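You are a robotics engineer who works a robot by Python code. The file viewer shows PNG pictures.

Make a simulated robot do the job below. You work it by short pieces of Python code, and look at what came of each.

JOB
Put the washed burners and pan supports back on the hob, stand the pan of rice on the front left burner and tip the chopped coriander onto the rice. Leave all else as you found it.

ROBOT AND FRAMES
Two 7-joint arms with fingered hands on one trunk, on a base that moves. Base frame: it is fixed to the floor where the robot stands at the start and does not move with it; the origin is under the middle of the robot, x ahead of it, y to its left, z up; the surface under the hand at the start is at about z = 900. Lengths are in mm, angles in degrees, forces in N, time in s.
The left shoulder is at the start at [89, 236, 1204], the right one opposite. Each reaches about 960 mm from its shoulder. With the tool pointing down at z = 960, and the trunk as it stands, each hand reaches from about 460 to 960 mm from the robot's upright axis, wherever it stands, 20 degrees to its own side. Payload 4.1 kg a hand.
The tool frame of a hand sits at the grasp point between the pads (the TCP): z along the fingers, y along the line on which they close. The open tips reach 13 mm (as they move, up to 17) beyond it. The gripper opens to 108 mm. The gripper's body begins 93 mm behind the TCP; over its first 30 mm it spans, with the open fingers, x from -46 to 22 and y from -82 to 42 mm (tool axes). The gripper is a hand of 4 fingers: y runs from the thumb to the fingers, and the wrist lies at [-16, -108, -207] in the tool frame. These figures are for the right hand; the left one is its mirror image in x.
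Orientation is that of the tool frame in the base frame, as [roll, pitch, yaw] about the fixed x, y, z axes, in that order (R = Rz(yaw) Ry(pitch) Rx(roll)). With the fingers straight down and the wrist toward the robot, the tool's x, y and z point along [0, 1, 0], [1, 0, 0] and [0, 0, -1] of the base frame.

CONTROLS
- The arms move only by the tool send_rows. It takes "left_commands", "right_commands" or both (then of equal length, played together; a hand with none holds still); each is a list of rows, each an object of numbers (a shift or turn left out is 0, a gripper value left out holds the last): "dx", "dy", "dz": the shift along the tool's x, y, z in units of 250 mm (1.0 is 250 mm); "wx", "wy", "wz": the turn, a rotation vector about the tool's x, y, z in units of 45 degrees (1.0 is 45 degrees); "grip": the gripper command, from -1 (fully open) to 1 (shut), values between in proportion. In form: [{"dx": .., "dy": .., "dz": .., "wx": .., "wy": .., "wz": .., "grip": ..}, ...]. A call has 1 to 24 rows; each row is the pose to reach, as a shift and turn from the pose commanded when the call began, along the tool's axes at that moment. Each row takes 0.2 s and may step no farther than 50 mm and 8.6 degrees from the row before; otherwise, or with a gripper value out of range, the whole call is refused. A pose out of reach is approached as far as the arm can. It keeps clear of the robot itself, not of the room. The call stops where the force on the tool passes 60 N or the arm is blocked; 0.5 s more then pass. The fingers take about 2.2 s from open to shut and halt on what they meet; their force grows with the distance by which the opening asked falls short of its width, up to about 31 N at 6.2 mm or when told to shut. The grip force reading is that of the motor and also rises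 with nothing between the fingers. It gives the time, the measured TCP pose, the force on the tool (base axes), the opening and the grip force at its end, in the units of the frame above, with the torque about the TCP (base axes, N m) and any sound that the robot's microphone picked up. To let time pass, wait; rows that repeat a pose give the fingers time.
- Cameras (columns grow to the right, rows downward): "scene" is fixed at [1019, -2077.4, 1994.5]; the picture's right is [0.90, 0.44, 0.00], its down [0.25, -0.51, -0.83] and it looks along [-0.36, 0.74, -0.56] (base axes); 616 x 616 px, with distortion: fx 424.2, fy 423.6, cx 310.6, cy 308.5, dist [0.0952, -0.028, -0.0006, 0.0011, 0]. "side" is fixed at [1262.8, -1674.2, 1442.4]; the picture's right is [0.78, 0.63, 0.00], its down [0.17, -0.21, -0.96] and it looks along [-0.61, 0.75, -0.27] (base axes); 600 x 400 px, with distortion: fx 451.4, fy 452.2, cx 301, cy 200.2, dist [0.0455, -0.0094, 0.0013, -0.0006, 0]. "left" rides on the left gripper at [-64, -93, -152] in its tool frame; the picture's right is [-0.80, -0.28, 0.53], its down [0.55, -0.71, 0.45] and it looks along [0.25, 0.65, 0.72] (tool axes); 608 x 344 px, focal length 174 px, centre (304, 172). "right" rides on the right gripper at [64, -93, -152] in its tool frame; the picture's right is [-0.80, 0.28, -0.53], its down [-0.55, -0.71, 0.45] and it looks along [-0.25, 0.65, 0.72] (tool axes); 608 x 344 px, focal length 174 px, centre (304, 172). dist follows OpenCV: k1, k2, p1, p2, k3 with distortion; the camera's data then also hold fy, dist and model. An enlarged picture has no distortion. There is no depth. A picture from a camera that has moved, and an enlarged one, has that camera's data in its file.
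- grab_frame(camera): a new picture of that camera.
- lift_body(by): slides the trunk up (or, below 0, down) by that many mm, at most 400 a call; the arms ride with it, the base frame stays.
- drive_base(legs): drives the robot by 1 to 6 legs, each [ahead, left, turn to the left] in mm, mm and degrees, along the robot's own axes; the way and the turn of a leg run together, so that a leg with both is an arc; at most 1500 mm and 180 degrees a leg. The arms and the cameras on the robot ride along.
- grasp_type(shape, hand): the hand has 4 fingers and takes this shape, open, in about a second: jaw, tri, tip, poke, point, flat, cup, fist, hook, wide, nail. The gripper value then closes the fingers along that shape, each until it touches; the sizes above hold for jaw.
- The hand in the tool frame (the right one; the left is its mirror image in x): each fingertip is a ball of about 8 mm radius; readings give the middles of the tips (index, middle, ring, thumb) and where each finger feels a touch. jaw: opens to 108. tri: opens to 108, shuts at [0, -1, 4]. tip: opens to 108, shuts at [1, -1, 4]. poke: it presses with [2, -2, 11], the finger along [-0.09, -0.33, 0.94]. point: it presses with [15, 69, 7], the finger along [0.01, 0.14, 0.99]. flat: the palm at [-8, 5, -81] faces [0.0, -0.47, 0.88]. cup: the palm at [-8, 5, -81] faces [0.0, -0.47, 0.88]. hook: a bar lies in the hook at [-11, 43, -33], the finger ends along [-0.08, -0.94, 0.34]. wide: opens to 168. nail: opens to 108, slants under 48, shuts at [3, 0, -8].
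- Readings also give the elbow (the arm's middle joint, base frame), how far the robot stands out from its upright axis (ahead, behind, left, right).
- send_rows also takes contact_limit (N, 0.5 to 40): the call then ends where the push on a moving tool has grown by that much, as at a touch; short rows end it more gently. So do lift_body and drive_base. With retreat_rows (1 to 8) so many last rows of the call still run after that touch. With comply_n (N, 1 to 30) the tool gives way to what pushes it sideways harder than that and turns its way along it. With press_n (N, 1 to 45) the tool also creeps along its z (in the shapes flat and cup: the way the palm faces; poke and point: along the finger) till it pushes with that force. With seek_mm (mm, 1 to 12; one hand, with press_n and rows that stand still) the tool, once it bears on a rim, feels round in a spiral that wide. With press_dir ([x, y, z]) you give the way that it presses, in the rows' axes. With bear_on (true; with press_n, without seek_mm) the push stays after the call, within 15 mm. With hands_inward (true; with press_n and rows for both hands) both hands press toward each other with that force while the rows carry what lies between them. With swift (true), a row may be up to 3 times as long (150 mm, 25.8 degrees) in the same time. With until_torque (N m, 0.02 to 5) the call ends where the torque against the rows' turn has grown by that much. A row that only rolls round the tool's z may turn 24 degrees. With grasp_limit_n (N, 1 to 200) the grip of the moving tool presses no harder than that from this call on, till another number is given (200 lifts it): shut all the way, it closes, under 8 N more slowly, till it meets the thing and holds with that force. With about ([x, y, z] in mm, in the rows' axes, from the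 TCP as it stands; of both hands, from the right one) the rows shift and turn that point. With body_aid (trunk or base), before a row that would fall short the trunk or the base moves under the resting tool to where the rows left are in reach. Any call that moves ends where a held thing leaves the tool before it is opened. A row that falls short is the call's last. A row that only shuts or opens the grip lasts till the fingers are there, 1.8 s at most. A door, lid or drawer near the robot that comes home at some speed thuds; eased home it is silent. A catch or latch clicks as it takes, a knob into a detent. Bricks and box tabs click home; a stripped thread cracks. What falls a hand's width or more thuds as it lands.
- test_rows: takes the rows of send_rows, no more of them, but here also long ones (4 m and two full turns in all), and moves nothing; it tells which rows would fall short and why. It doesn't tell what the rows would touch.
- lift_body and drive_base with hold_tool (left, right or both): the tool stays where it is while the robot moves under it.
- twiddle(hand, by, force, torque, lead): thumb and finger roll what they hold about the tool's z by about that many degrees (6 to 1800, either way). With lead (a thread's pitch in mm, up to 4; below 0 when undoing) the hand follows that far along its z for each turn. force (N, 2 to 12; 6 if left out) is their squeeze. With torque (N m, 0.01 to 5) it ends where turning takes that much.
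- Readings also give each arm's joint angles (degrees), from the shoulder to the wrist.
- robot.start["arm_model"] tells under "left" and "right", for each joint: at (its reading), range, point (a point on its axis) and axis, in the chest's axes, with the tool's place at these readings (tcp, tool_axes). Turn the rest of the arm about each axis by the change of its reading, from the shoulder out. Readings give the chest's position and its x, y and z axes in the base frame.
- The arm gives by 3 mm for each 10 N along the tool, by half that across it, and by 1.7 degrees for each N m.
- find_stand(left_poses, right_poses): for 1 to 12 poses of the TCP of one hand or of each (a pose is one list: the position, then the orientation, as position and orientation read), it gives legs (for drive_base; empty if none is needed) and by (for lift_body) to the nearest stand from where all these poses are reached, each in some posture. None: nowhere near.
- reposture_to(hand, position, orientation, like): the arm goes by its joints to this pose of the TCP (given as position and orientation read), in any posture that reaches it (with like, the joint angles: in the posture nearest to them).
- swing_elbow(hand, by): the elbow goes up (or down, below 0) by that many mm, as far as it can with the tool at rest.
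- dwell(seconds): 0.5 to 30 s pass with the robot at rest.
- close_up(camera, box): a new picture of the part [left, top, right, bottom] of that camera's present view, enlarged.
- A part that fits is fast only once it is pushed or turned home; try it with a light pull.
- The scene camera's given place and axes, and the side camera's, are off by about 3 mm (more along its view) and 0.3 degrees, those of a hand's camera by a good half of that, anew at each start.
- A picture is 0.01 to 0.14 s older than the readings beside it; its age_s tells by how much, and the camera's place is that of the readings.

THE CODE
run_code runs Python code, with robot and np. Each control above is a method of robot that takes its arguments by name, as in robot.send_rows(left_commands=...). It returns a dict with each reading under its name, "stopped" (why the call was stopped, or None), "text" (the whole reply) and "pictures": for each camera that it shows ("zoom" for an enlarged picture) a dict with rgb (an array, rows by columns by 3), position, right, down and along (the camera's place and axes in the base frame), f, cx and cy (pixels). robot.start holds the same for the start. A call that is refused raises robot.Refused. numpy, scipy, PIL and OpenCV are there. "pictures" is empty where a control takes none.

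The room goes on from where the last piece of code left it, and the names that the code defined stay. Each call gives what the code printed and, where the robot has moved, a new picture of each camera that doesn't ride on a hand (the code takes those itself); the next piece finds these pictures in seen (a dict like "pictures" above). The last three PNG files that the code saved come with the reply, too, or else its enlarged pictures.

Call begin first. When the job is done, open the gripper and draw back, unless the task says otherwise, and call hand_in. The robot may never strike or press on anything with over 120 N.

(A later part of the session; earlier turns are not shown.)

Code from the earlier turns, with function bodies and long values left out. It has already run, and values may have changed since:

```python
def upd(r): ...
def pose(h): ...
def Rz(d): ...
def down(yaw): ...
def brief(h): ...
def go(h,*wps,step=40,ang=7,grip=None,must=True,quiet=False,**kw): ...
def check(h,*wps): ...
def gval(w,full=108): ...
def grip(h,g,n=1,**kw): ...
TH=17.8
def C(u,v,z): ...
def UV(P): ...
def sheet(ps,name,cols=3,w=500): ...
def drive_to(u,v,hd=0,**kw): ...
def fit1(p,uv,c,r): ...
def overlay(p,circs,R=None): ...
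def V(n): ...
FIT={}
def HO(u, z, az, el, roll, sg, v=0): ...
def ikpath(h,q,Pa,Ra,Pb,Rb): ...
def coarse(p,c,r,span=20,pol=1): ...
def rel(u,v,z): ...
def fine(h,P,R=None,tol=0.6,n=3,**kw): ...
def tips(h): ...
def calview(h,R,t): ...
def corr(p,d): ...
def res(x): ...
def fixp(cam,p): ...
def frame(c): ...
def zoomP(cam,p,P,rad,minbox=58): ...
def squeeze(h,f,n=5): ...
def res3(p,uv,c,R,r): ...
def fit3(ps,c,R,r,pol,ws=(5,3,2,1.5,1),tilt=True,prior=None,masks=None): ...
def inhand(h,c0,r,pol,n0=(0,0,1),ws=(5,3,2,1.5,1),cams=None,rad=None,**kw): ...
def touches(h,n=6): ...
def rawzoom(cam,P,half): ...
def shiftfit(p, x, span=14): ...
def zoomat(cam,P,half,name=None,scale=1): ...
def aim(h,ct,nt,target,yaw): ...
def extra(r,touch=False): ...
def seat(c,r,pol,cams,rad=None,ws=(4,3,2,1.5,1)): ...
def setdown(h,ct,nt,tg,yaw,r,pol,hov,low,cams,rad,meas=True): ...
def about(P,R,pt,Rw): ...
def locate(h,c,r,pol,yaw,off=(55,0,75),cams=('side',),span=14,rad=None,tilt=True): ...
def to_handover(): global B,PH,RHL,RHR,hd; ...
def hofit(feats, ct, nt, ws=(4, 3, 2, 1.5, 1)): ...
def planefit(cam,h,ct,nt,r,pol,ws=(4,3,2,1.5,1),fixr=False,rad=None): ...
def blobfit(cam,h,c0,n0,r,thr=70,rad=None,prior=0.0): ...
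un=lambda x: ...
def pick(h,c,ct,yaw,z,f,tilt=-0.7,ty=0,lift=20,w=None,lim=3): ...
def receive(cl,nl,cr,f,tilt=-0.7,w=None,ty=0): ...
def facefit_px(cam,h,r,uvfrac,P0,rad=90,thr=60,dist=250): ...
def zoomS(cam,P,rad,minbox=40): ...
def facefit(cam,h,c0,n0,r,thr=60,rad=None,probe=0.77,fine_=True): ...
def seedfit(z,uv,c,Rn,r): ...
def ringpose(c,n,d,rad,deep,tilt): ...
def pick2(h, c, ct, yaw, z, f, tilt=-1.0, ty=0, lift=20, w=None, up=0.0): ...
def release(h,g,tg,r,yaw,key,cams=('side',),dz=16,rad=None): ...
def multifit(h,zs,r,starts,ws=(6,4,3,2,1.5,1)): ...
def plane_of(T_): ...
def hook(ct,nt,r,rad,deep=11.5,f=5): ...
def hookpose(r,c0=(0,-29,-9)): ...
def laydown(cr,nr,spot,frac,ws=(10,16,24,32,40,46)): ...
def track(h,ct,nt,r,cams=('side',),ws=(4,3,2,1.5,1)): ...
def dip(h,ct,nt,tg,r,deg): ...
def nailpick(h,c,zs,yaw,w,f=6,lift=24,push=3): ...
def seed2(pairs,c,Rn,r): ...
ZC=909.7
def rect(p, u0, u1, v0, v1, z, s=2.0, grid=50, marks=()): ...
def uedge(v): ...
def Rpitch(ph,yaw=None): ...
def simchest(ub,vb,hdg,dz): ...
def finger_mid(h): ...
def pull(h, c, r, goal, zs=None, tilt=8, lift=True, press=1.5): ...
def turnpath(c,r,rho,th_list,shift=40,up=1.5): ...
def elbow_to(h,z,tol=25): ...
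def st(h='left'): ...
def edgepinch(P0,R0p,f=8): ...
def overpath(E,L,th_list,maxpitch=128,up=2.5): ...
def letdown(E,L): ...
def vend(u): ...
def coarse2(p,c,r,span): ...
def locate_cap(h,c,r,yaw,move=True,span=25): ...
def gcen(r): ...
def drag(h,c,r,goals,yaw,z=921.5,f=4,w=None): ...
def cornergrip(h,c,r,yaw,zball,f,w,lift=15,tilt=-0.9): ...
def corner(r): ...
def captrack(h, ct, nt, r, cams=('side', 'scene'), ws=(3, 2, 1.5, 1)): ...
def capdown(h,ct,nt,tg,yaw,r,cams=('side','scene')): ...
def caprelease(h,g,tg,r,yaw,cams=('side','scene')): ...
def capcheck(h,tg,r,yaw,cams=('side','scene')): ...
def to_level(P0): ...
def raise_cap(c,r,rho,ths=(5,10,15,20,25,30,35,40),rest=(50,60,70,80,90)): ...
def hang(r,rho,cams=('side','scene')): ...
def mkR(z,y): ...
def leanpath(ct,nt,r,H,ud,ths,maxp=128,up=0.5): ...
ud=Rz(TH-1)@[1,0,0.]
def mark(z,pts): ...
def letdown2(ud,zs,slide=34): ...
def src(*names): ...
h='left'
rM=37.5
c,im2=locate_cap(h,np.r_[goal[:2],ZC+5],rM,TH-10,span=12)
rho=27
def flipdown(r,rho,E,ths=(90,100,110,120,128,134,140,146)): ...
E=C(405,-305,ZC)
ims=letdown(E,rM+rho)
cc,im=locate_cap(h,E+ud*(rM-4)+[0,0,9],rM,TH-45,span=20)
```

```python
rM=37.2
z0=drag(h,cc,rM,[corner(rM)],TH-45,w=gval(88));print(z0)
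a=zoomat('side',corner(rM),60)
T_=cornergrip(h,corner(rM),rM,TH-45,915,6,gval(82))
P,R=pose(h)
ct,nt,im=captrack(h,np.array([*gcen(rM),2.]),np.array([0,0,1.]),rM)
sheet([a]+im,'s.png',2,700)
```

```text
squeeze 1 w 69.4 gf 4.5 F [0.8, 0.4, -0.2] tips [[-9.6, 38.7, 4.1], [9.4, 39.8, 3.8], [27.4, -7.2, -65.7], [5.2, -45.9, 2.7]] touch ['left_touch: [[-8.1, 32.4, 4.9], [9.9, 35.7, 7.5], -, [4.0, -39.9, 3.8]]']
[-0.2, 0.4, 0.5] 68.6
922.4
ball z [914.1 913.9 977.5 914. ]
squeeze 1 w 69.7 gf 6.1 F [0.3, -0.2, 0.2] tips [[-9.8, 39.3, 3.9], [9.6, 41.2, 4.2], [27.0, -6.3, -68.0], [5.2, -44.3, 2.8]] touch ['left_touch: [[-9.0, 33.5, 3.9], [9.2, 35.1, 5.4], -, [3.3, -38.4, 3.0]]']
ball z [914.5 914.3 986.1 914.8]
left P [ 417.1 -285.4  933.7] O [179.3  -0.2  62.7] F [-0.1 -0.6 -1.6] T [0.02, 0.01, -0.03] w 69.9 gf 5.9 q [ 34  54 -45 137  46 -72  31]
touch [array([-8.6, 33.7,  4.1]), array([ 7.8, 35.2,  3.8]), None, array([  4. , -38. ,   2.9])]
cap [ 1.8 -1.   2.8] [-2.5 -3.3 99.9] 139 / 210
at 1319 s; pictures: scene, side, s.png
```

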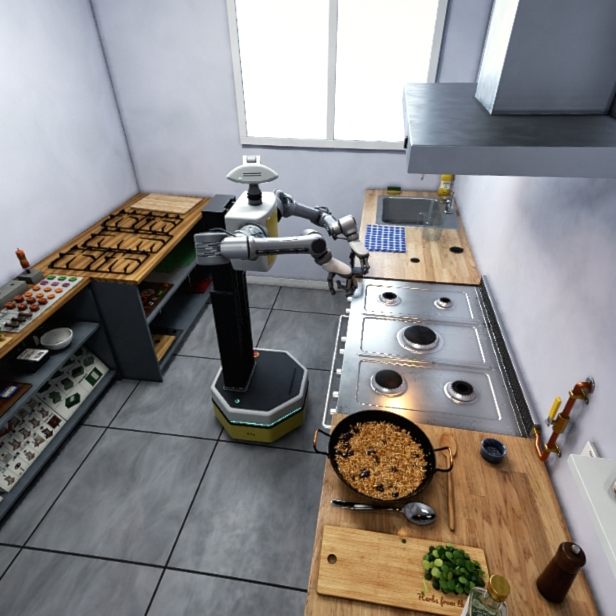

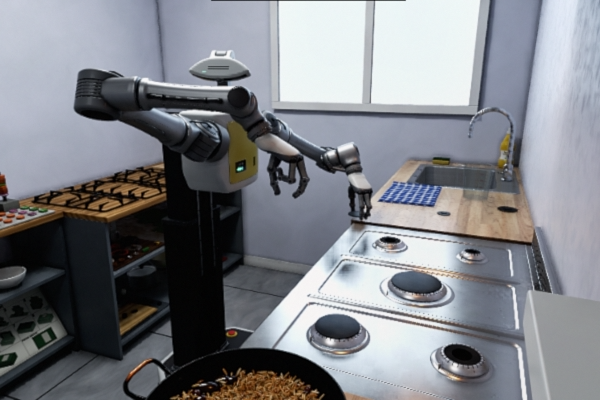

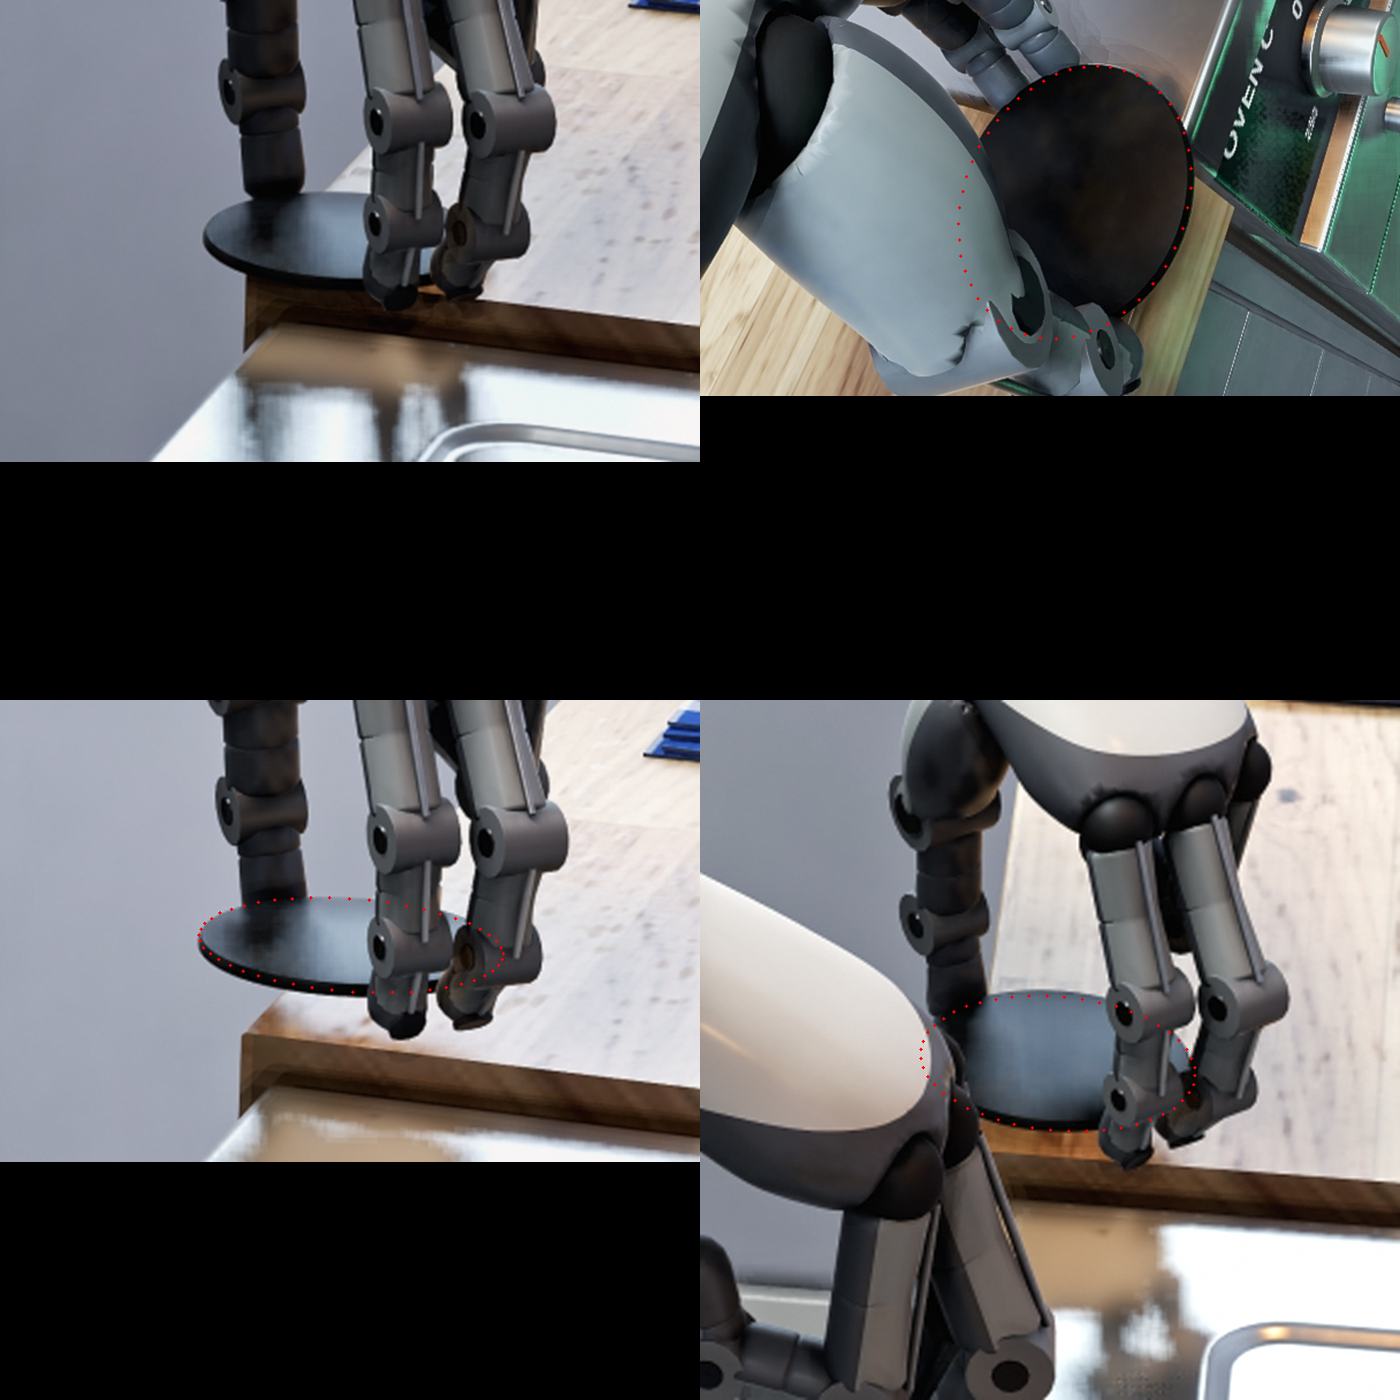

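```python
def carry_cap(name,r,base,ct,nt,yaw=TH-45):
    R=pose('left')[1];tg=np.r_[FIT['top'+name][:2],919.0]
    go('left',(pose('left')[0]+[0,0,8],R),(C(450,-430,950),R),step=15)
    drive_to(*base);T_=touches('left',1)
    go('left',(tg+[0,0,30],down(yaw)),step=15,ang=3);T_=touches('left',1);st()
    ct,nt,im=captrack('left',ct,nt,r)
    return tg,ct,nt,im
tg,ct,nt,im=carry_cap('BR',rM,(-110,-1300),ct,nt)
sheet(im,'s.png',3,600)
```

```text
base [  -97.3 -1282.8] 0.9
touch [array([-9.1, 34.9,  4.7]), array([ 8.5, 35.5,  3.6]), None, array([  3.6, -37.9,   3.2])]
touch [array([-9.1, 34.7,  5.1]), array([ 8.5, 34.4,  4.4]), None, array([  3.5, -38.3,   2.8])]
[ 64  33 -47  71  68 -62  -5] elbow [ 326. -925. 1121.] tcp [  707. -1157.   951.] trunk 1222.0
cap [1.7 0.2 4.5] [ -0.6  -2.8 100. ] 141 / 207
at 1330 s; pictures: scene, side, s.png
```

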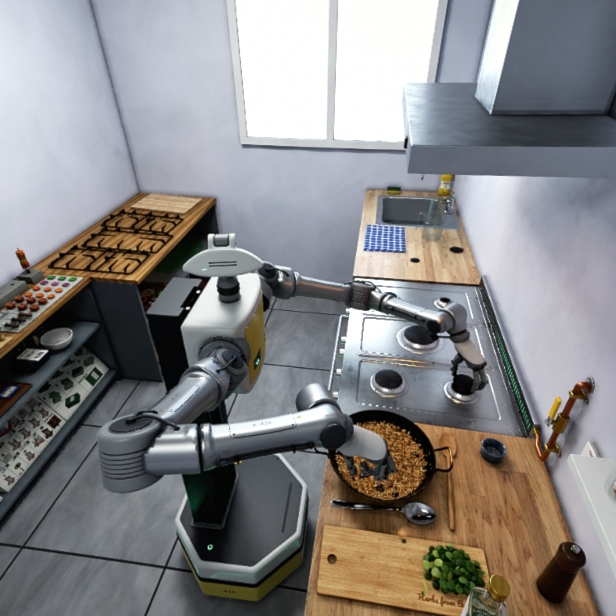

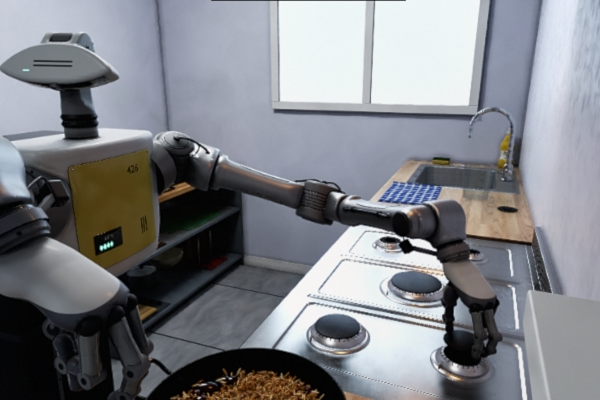

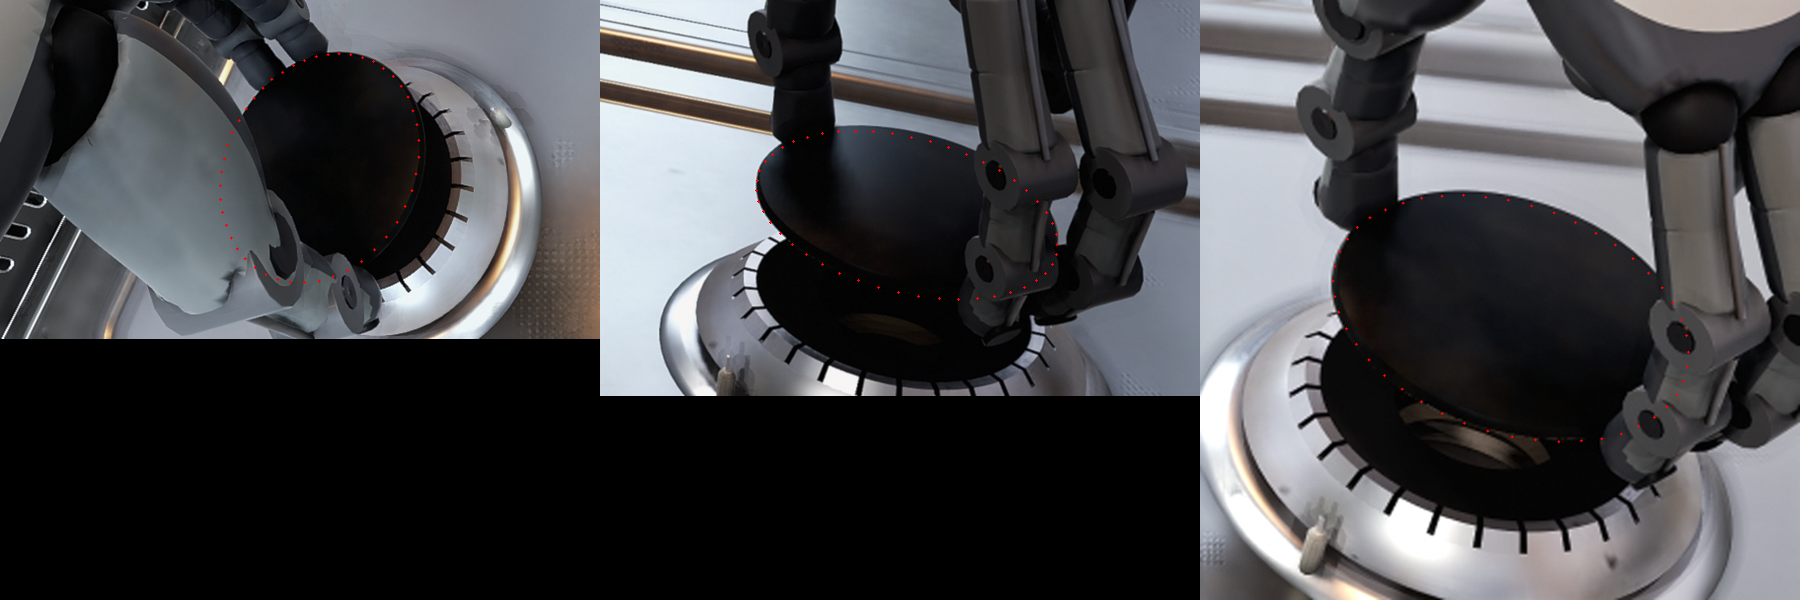

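```python
ct=(ct+np.array([1.8,-1.2,3.5]))/2
ct,nt,e,im=capdown(h,ct,nt,tg,TH-45,rM)
sheet(im+[zoomat('side',tg,55),zoomat('scene',tg,55)],'s.png',3,600)
```

```text
cap [ 2.4 -1.   4.1] [ 2.2 -5.  99.9] 152 / 197
cap mid over crown top [0.8 1.3 2.7] [-0.3, 0.5, 1.4]
at 1336 s; pictures: scene, side, s.png
```

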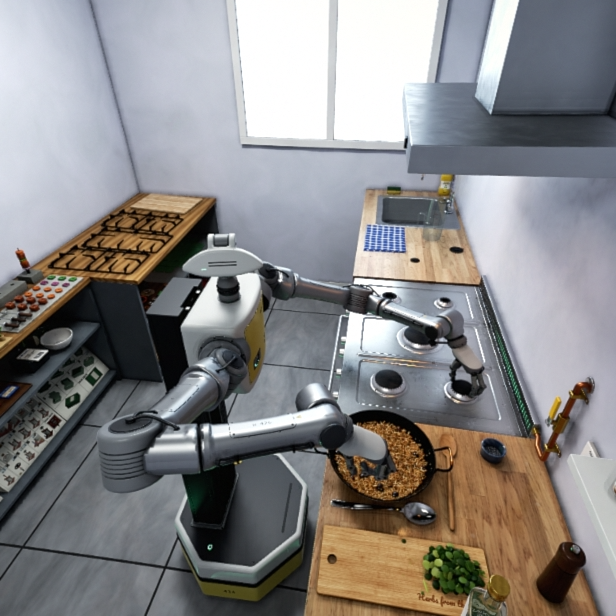

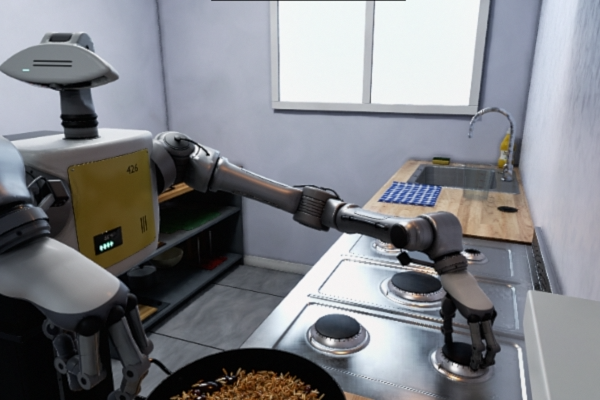

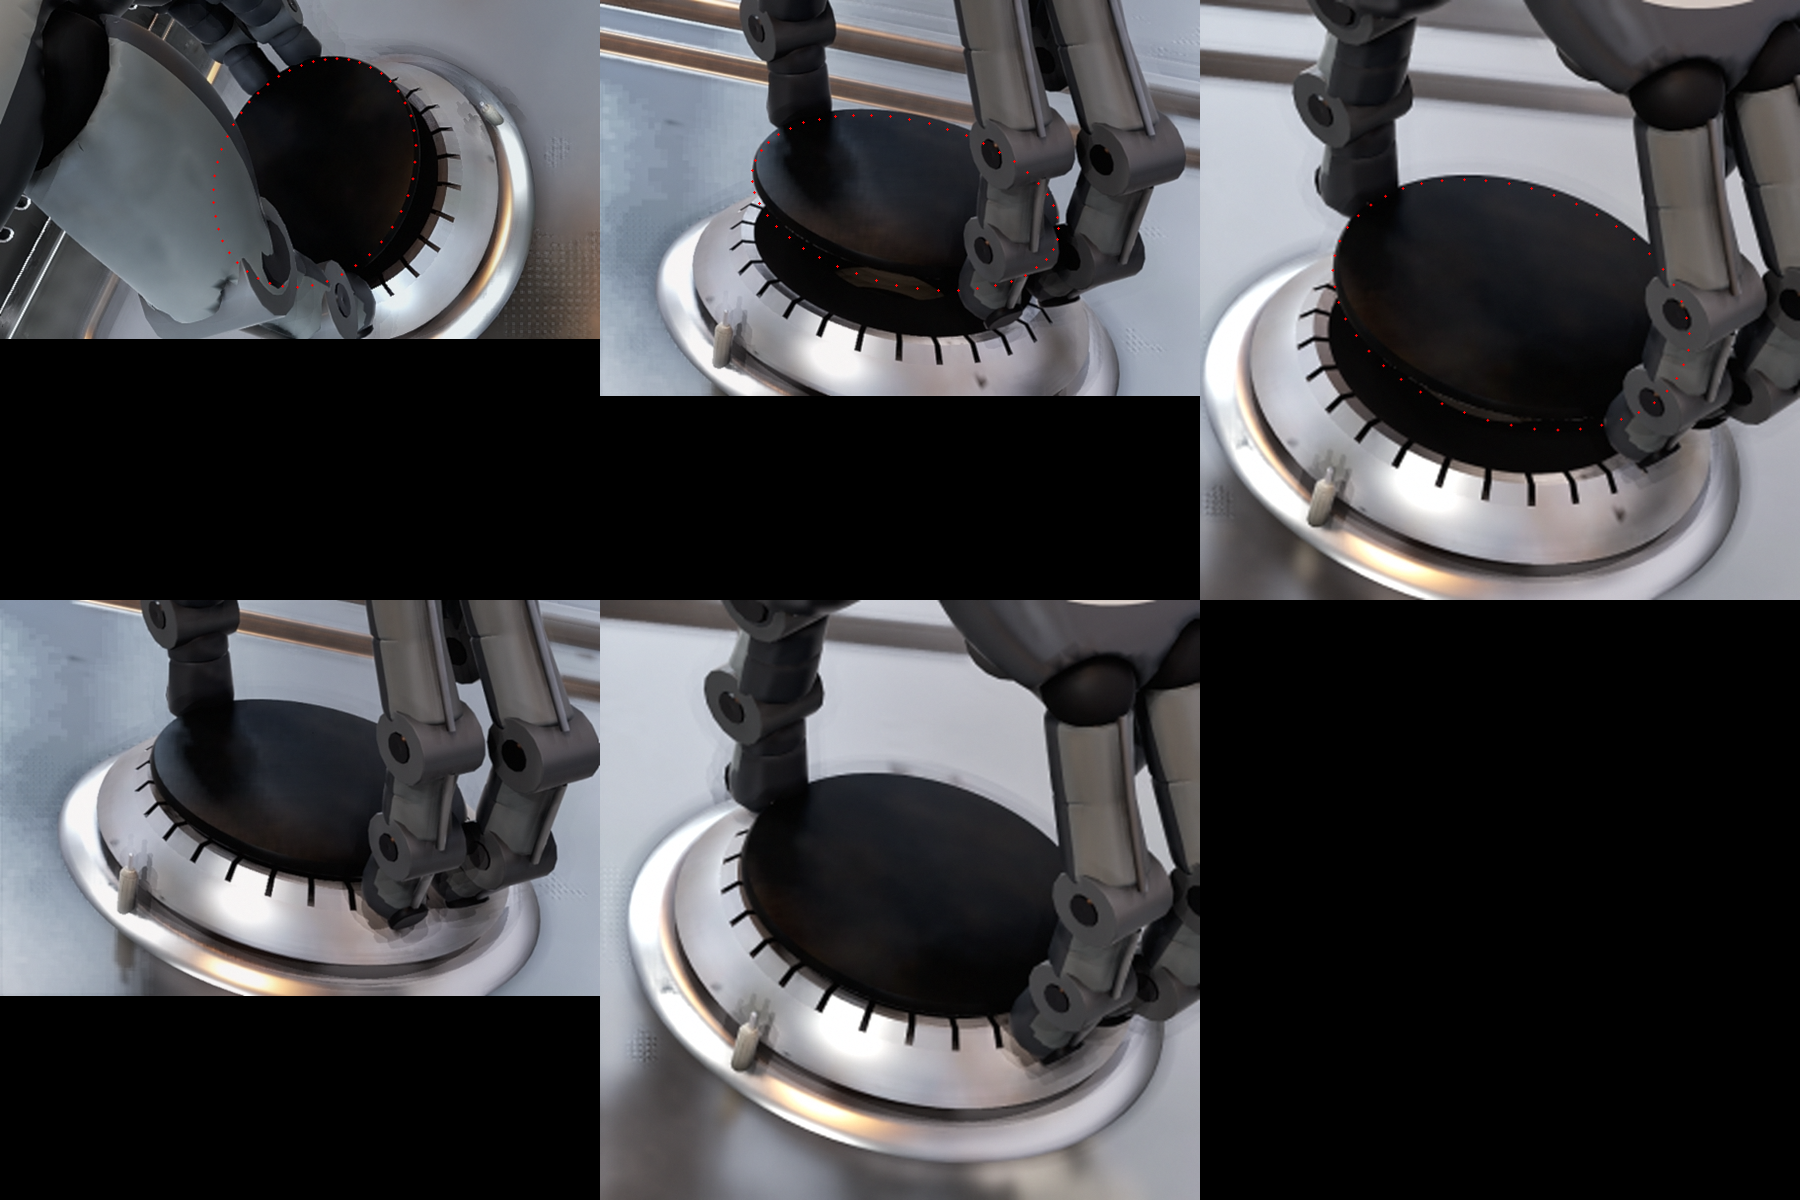

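```python
im=caprelease(h,gval(86),tg,rM,TH-45)
sheet(im+[zoomat('side',tg,55),zoomat('side',np.r_[FIT['topFR'][:2],919],65)],'s.png',3,600)
```

```text
cap [-56.3   0.2  77.8] [  0.9  -0.2 100. ] 263 / 363
cap off [-0.2  1.6  1.1] tilt [0.  0.1]
at 1340 s; pictures: scene, side, s.png
```

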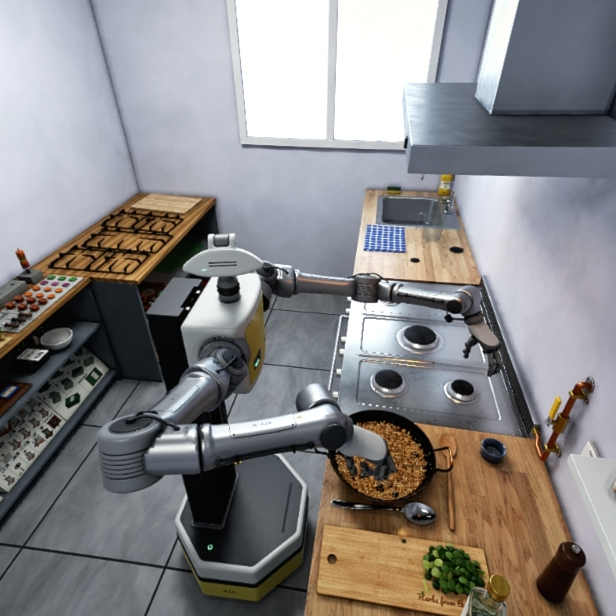

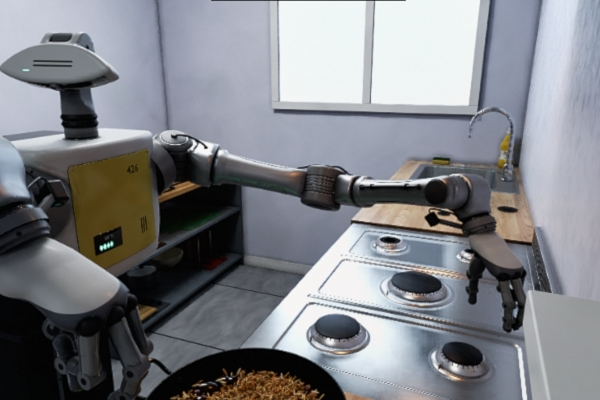

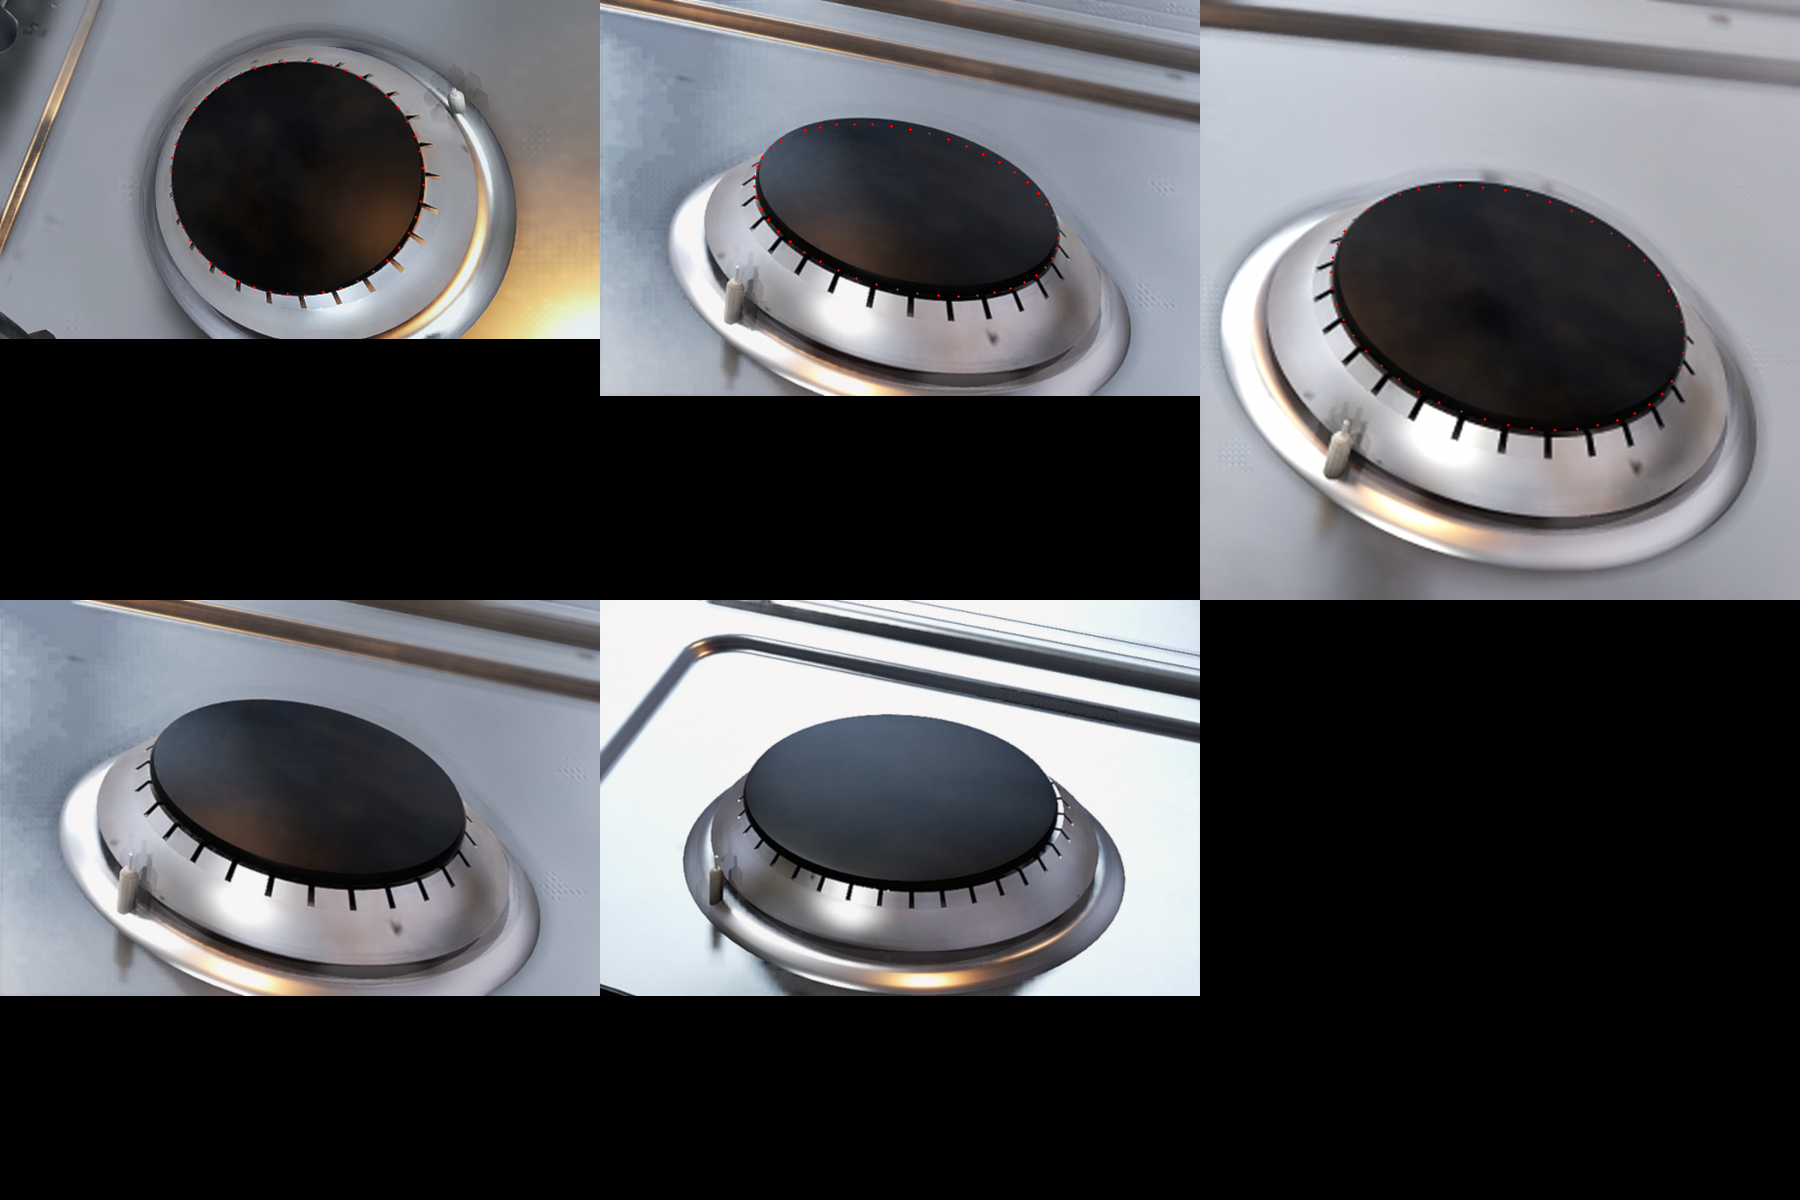

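```python
go(h,(rel(620,200,1040),down(TH-20)))
drive_to(-225,-500);grip(h,gval(30),2)
rS=25.7
c,im=locate_cap(h,C(607,-219,ZC+5),rS,TH+10,span=15)
goal=C(uedge(-320)+50,-320,ZC)
pull(h,c,rS-2.8,goal)
c,im2=locate_cap(h,np.r_[goal[:2],ZC+5],rS,TH-10,span=20);st()
print('inside',UV(c)[0]-uedge(UV(c)[1]))
sheet([im,im2,rect(frame('left'),220,420,-440,-220,ZC,s=3)],'s.png',3,600)
```

```text
base [-226.6 -494.5] -0.0
cap [ 604.  -219.4  914.7] 50.6 0.07
stand 1.5
fingers [ 366.1 -310.3  919.5] F [0.3, -0.4, 1.5]
cap [ 337.1 -319.4  914.7] 50.5 0.06
[ 42  62 -44 134  43 -83  62] elbow [  68.   45. 1116.] tcp [ 348. -270.  996.] trunk 1223.9
inside 47.12227814522481
at 1367 s; pictures: scene, side, s.png
```

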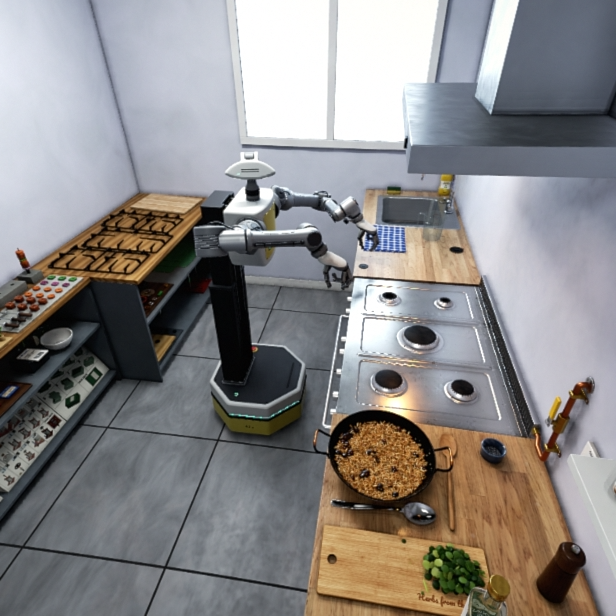

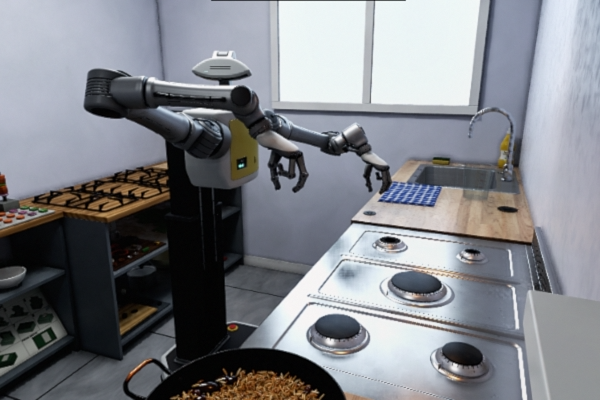

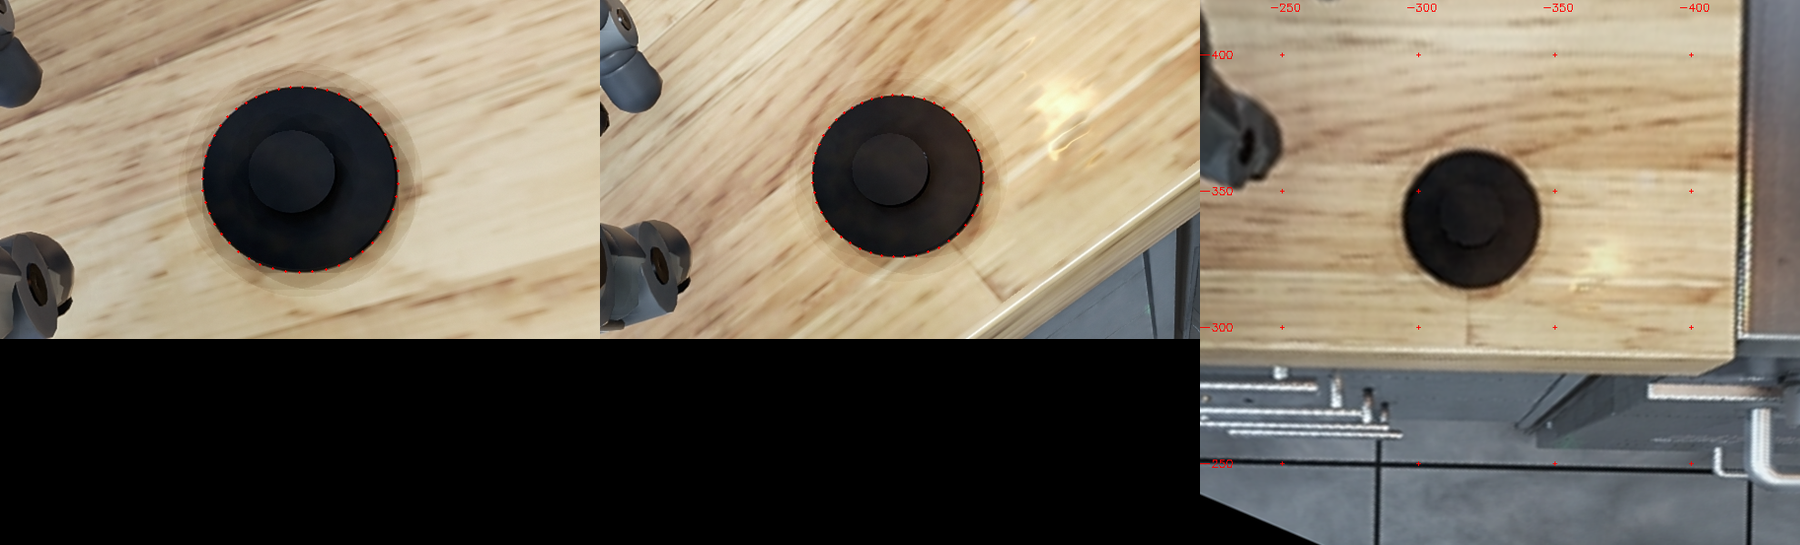

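```python
rS=25.3
go(h,(C(420,-300,1000),down(TH-5)))
drive_to(-335,-540)
c,im=locate_cap(h,c,rS,TH-10,span=8)
ins=UV(c)[0]-uedge(UV(c)[1]);goal=np.r_[c[:2],ZC]-ud*(ins-17)
pull(h,c,rS-2.8,goal)
c,im2=locate_cap(h,np.r_[goal[:2],ZC+5],rS,TH-10,span=10);st()
ins=UV(c)[0]-uedge(UV(c)[1]);print('inside',ins)
z=zoomS(h,c,50)
sheet([im2,rect(z,260,350,-370,-280,ZC,s=7,grid=10),rect(zoomat('scene',c,60),260,350,-370,-280,ZC,s=7,grid=10)],'s.png',3,630)
```

```text
base [-334.7 -537.3] -0.1
cap [ 337.7 -321.1  914.7] 50.6 0.05
stand 0.3
fingers [ 334.8 -321.5  919.2] F [0.9, 0.9, 1.9]
cap [ 304.4 -320.1  914.7] 50.7 0.07
[ 44  62 -42 120  48 -76  51] elbow [ -30.   -7. 1125.] tcp [ 318. -272.  996.] trunk 1224.2
inside 14.50834066596542
at 1381 s; pictures: scene, side, s.png
```

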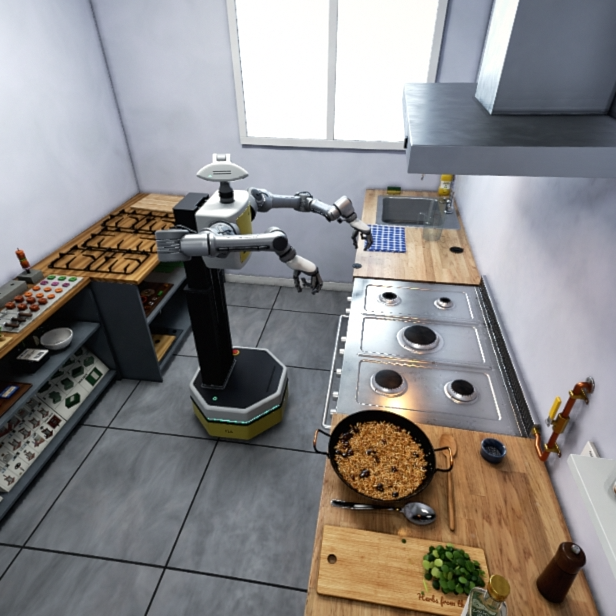

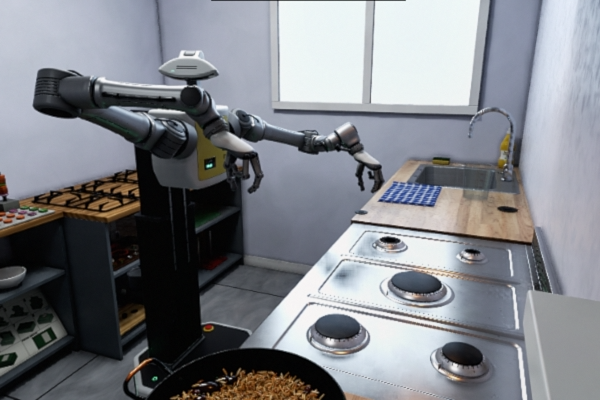

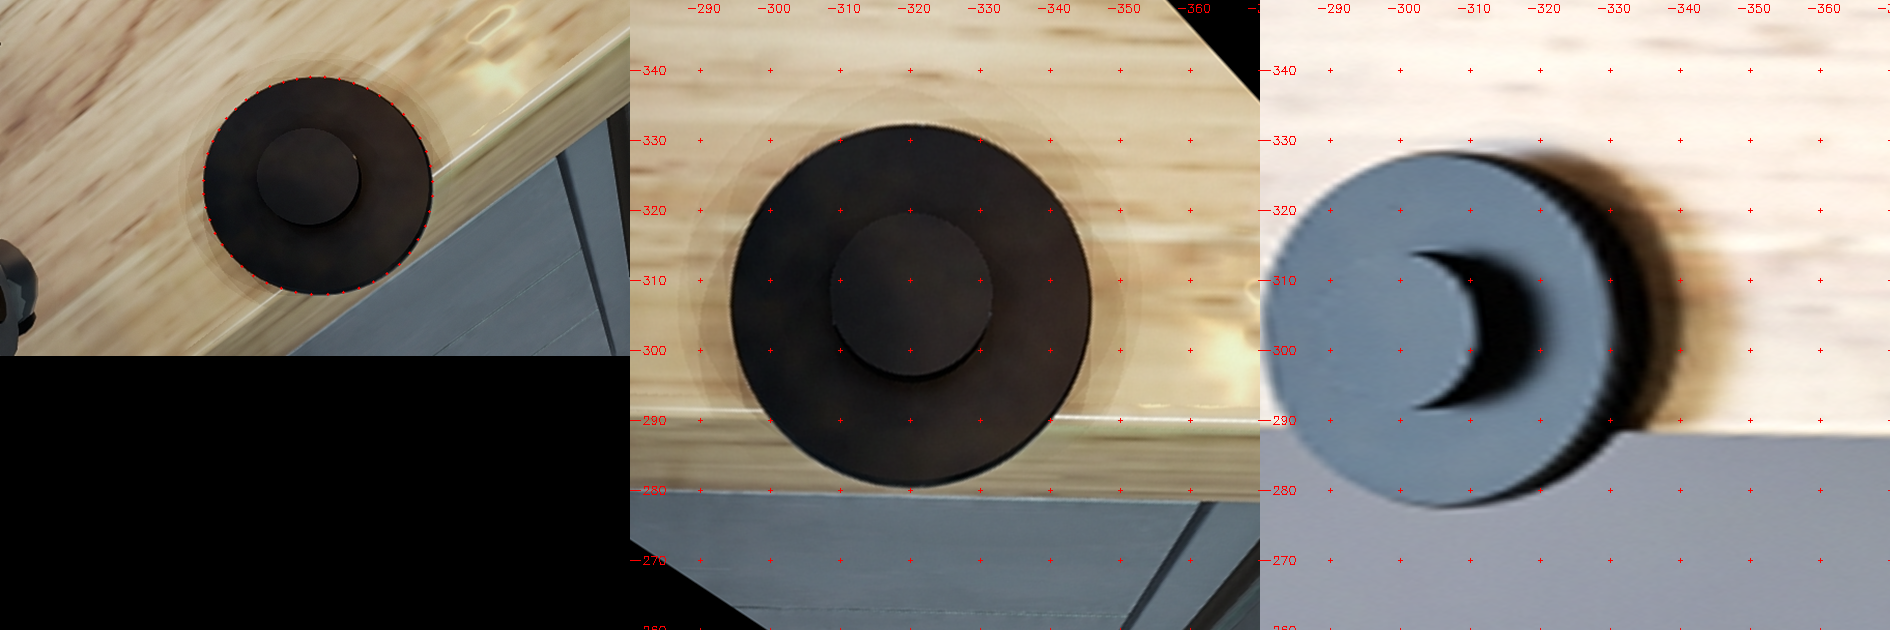

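```python
goal=np.r_[c[:2],ZC]-ud*6.5
pull(h,c,rS-0.3,goal)
c,im2=locate_cap(h,np.r_[goal[:2],ZC+5],rS,TH-10,span=8);st()
ins=UV(c)[0]-uedge(UV(c)[1]);print('inside',ins)
def turnpath(c,r,rho,th_list,shift=40,up=1.5,minp=None):
    minp=MINP if minp is None else minp
    ud=Rz(TH-1)@[1,0,0.];E=np.r_[c[:2],ZC+2.5]+ud*r;out=[]
    for th in th_list:
        a=np.radians(th);sh=shift*np.clip((th-18)/45,0,1)
        pin=E+ud*sh+(r+rho)*(-ud*np.cos(a)+np.array([0,0,np.sin(a)]))+[0,0,up]
        R=Rpitch(max(th,minp));out.append((pin-R@[0.3,0,3.5],R))
    return out
MINP=5;rho=19
P0,R0p=turnpath(c,rS,rho,[1])[0];print(UV(P0))
ims=[im2,rect(zoomat('scene',c,60),260,350,-370,-280,ZC,s=7,grid=10)]
to_level(P0)
check(h,(P0-ud*50,R0p),(P0,R0p))
sheet(ims,'s.png',2,630)
```

```text
stand 0.6
fingers [ 328.  -318.8  917.7] F [0.6, -0.5, -0.5]
cap [ 298.6 -318.5  914.7] 50.6 0.04
[ 44  62 -41 121  48 -76  52] elbow [ -37.    1. 1125.] tcp [ 307. -269.  997.] trunk 1223.4
inside 8.638675633282787
[ 276.1 -318.4  914.8]
[  5  45 -49 103 -96 -60 128] elbow [-210.  -45.  939.] tcp [ 222. -318.  912.] trunk 1222.8
every row is in reach
left fingertips at the last pose, as now bent (base frame): [[369.0, -226.0, 938.0], [363.0, -208.0, 939.0], [295.0, -210.0, 915.0], [361.0, -217.0, 893.0]]
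at 1395 s; pictures: scene, side, s.png
```

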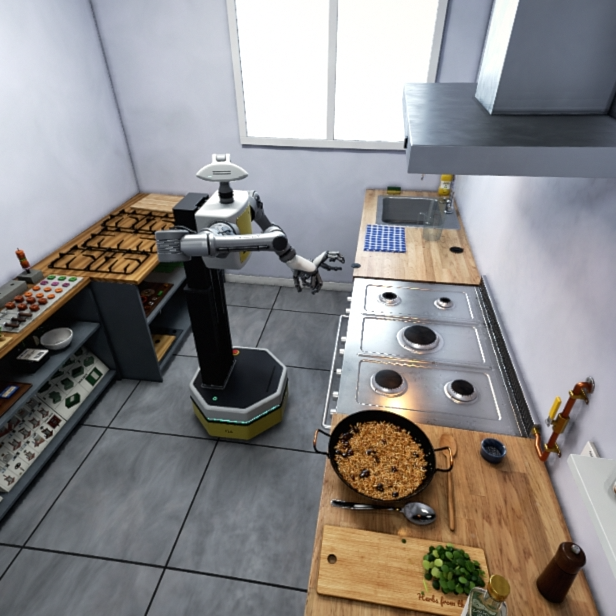

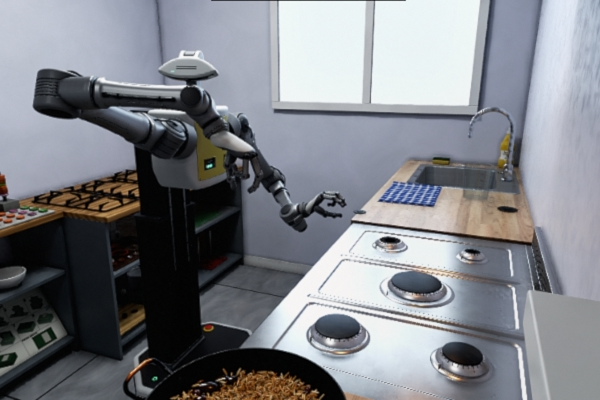

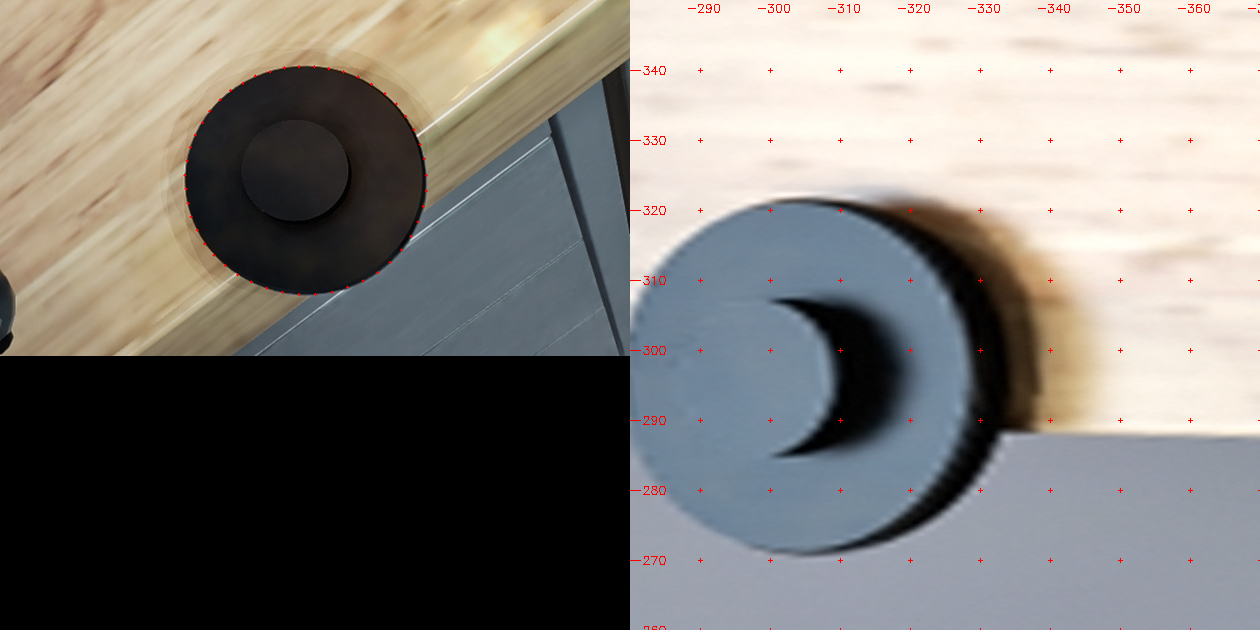

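```python
go('left',(P0-ud*28,R0p),step=10,ang=4);grip(h,gval(20));fine('left',P0-ud*28,R0p)
r_=go('left',(P0,R0p),step=2,contact_limit=1.5,must=False);extra(r_,1)
if not r_['stopped']: fine('left',P0,R0p,tol=0.7,n=1)
print([UV(t) for t in tips('left')]);brief(h)
a=[zoomat('side',P0+ud*10,40),zoomat('scene',P0+ud*10,40)]
grip(h,gval(11),grasp_limit_n=6);print([UV(t) for t in tips('left')])
a+=[zoomat('side',P0+ud*10,40),zoomat('scene',P0+ud*10,40)]
sheet(a,'s.png',2,600)
```

```text
[array([ 280.6, -327. ,  929.7]), array([ 281.2, -309. ,  931.4]), array([ 214.7, -290.4,  911.1]), array([ 276.2, -317.3,  894.7])]
left P [ 358.9 -219.   913.6] O [ 94.9   0.3 106.9] F [-0.8 -0.1  1. ] T [0.0, 0.01, 0.0] w 19.2 gf 0.1 q [  13   41  -49   89 -105  -66  140]
[array([ 280.1, -327.1,  924.2]), array([ 278.9, -308.6,  924.2]), array([ 212.8, -289.9,  910.4]), array([ 275.3, -319.1,  903.3])]
at 1404 s; pictures: scene, side, s.png
```

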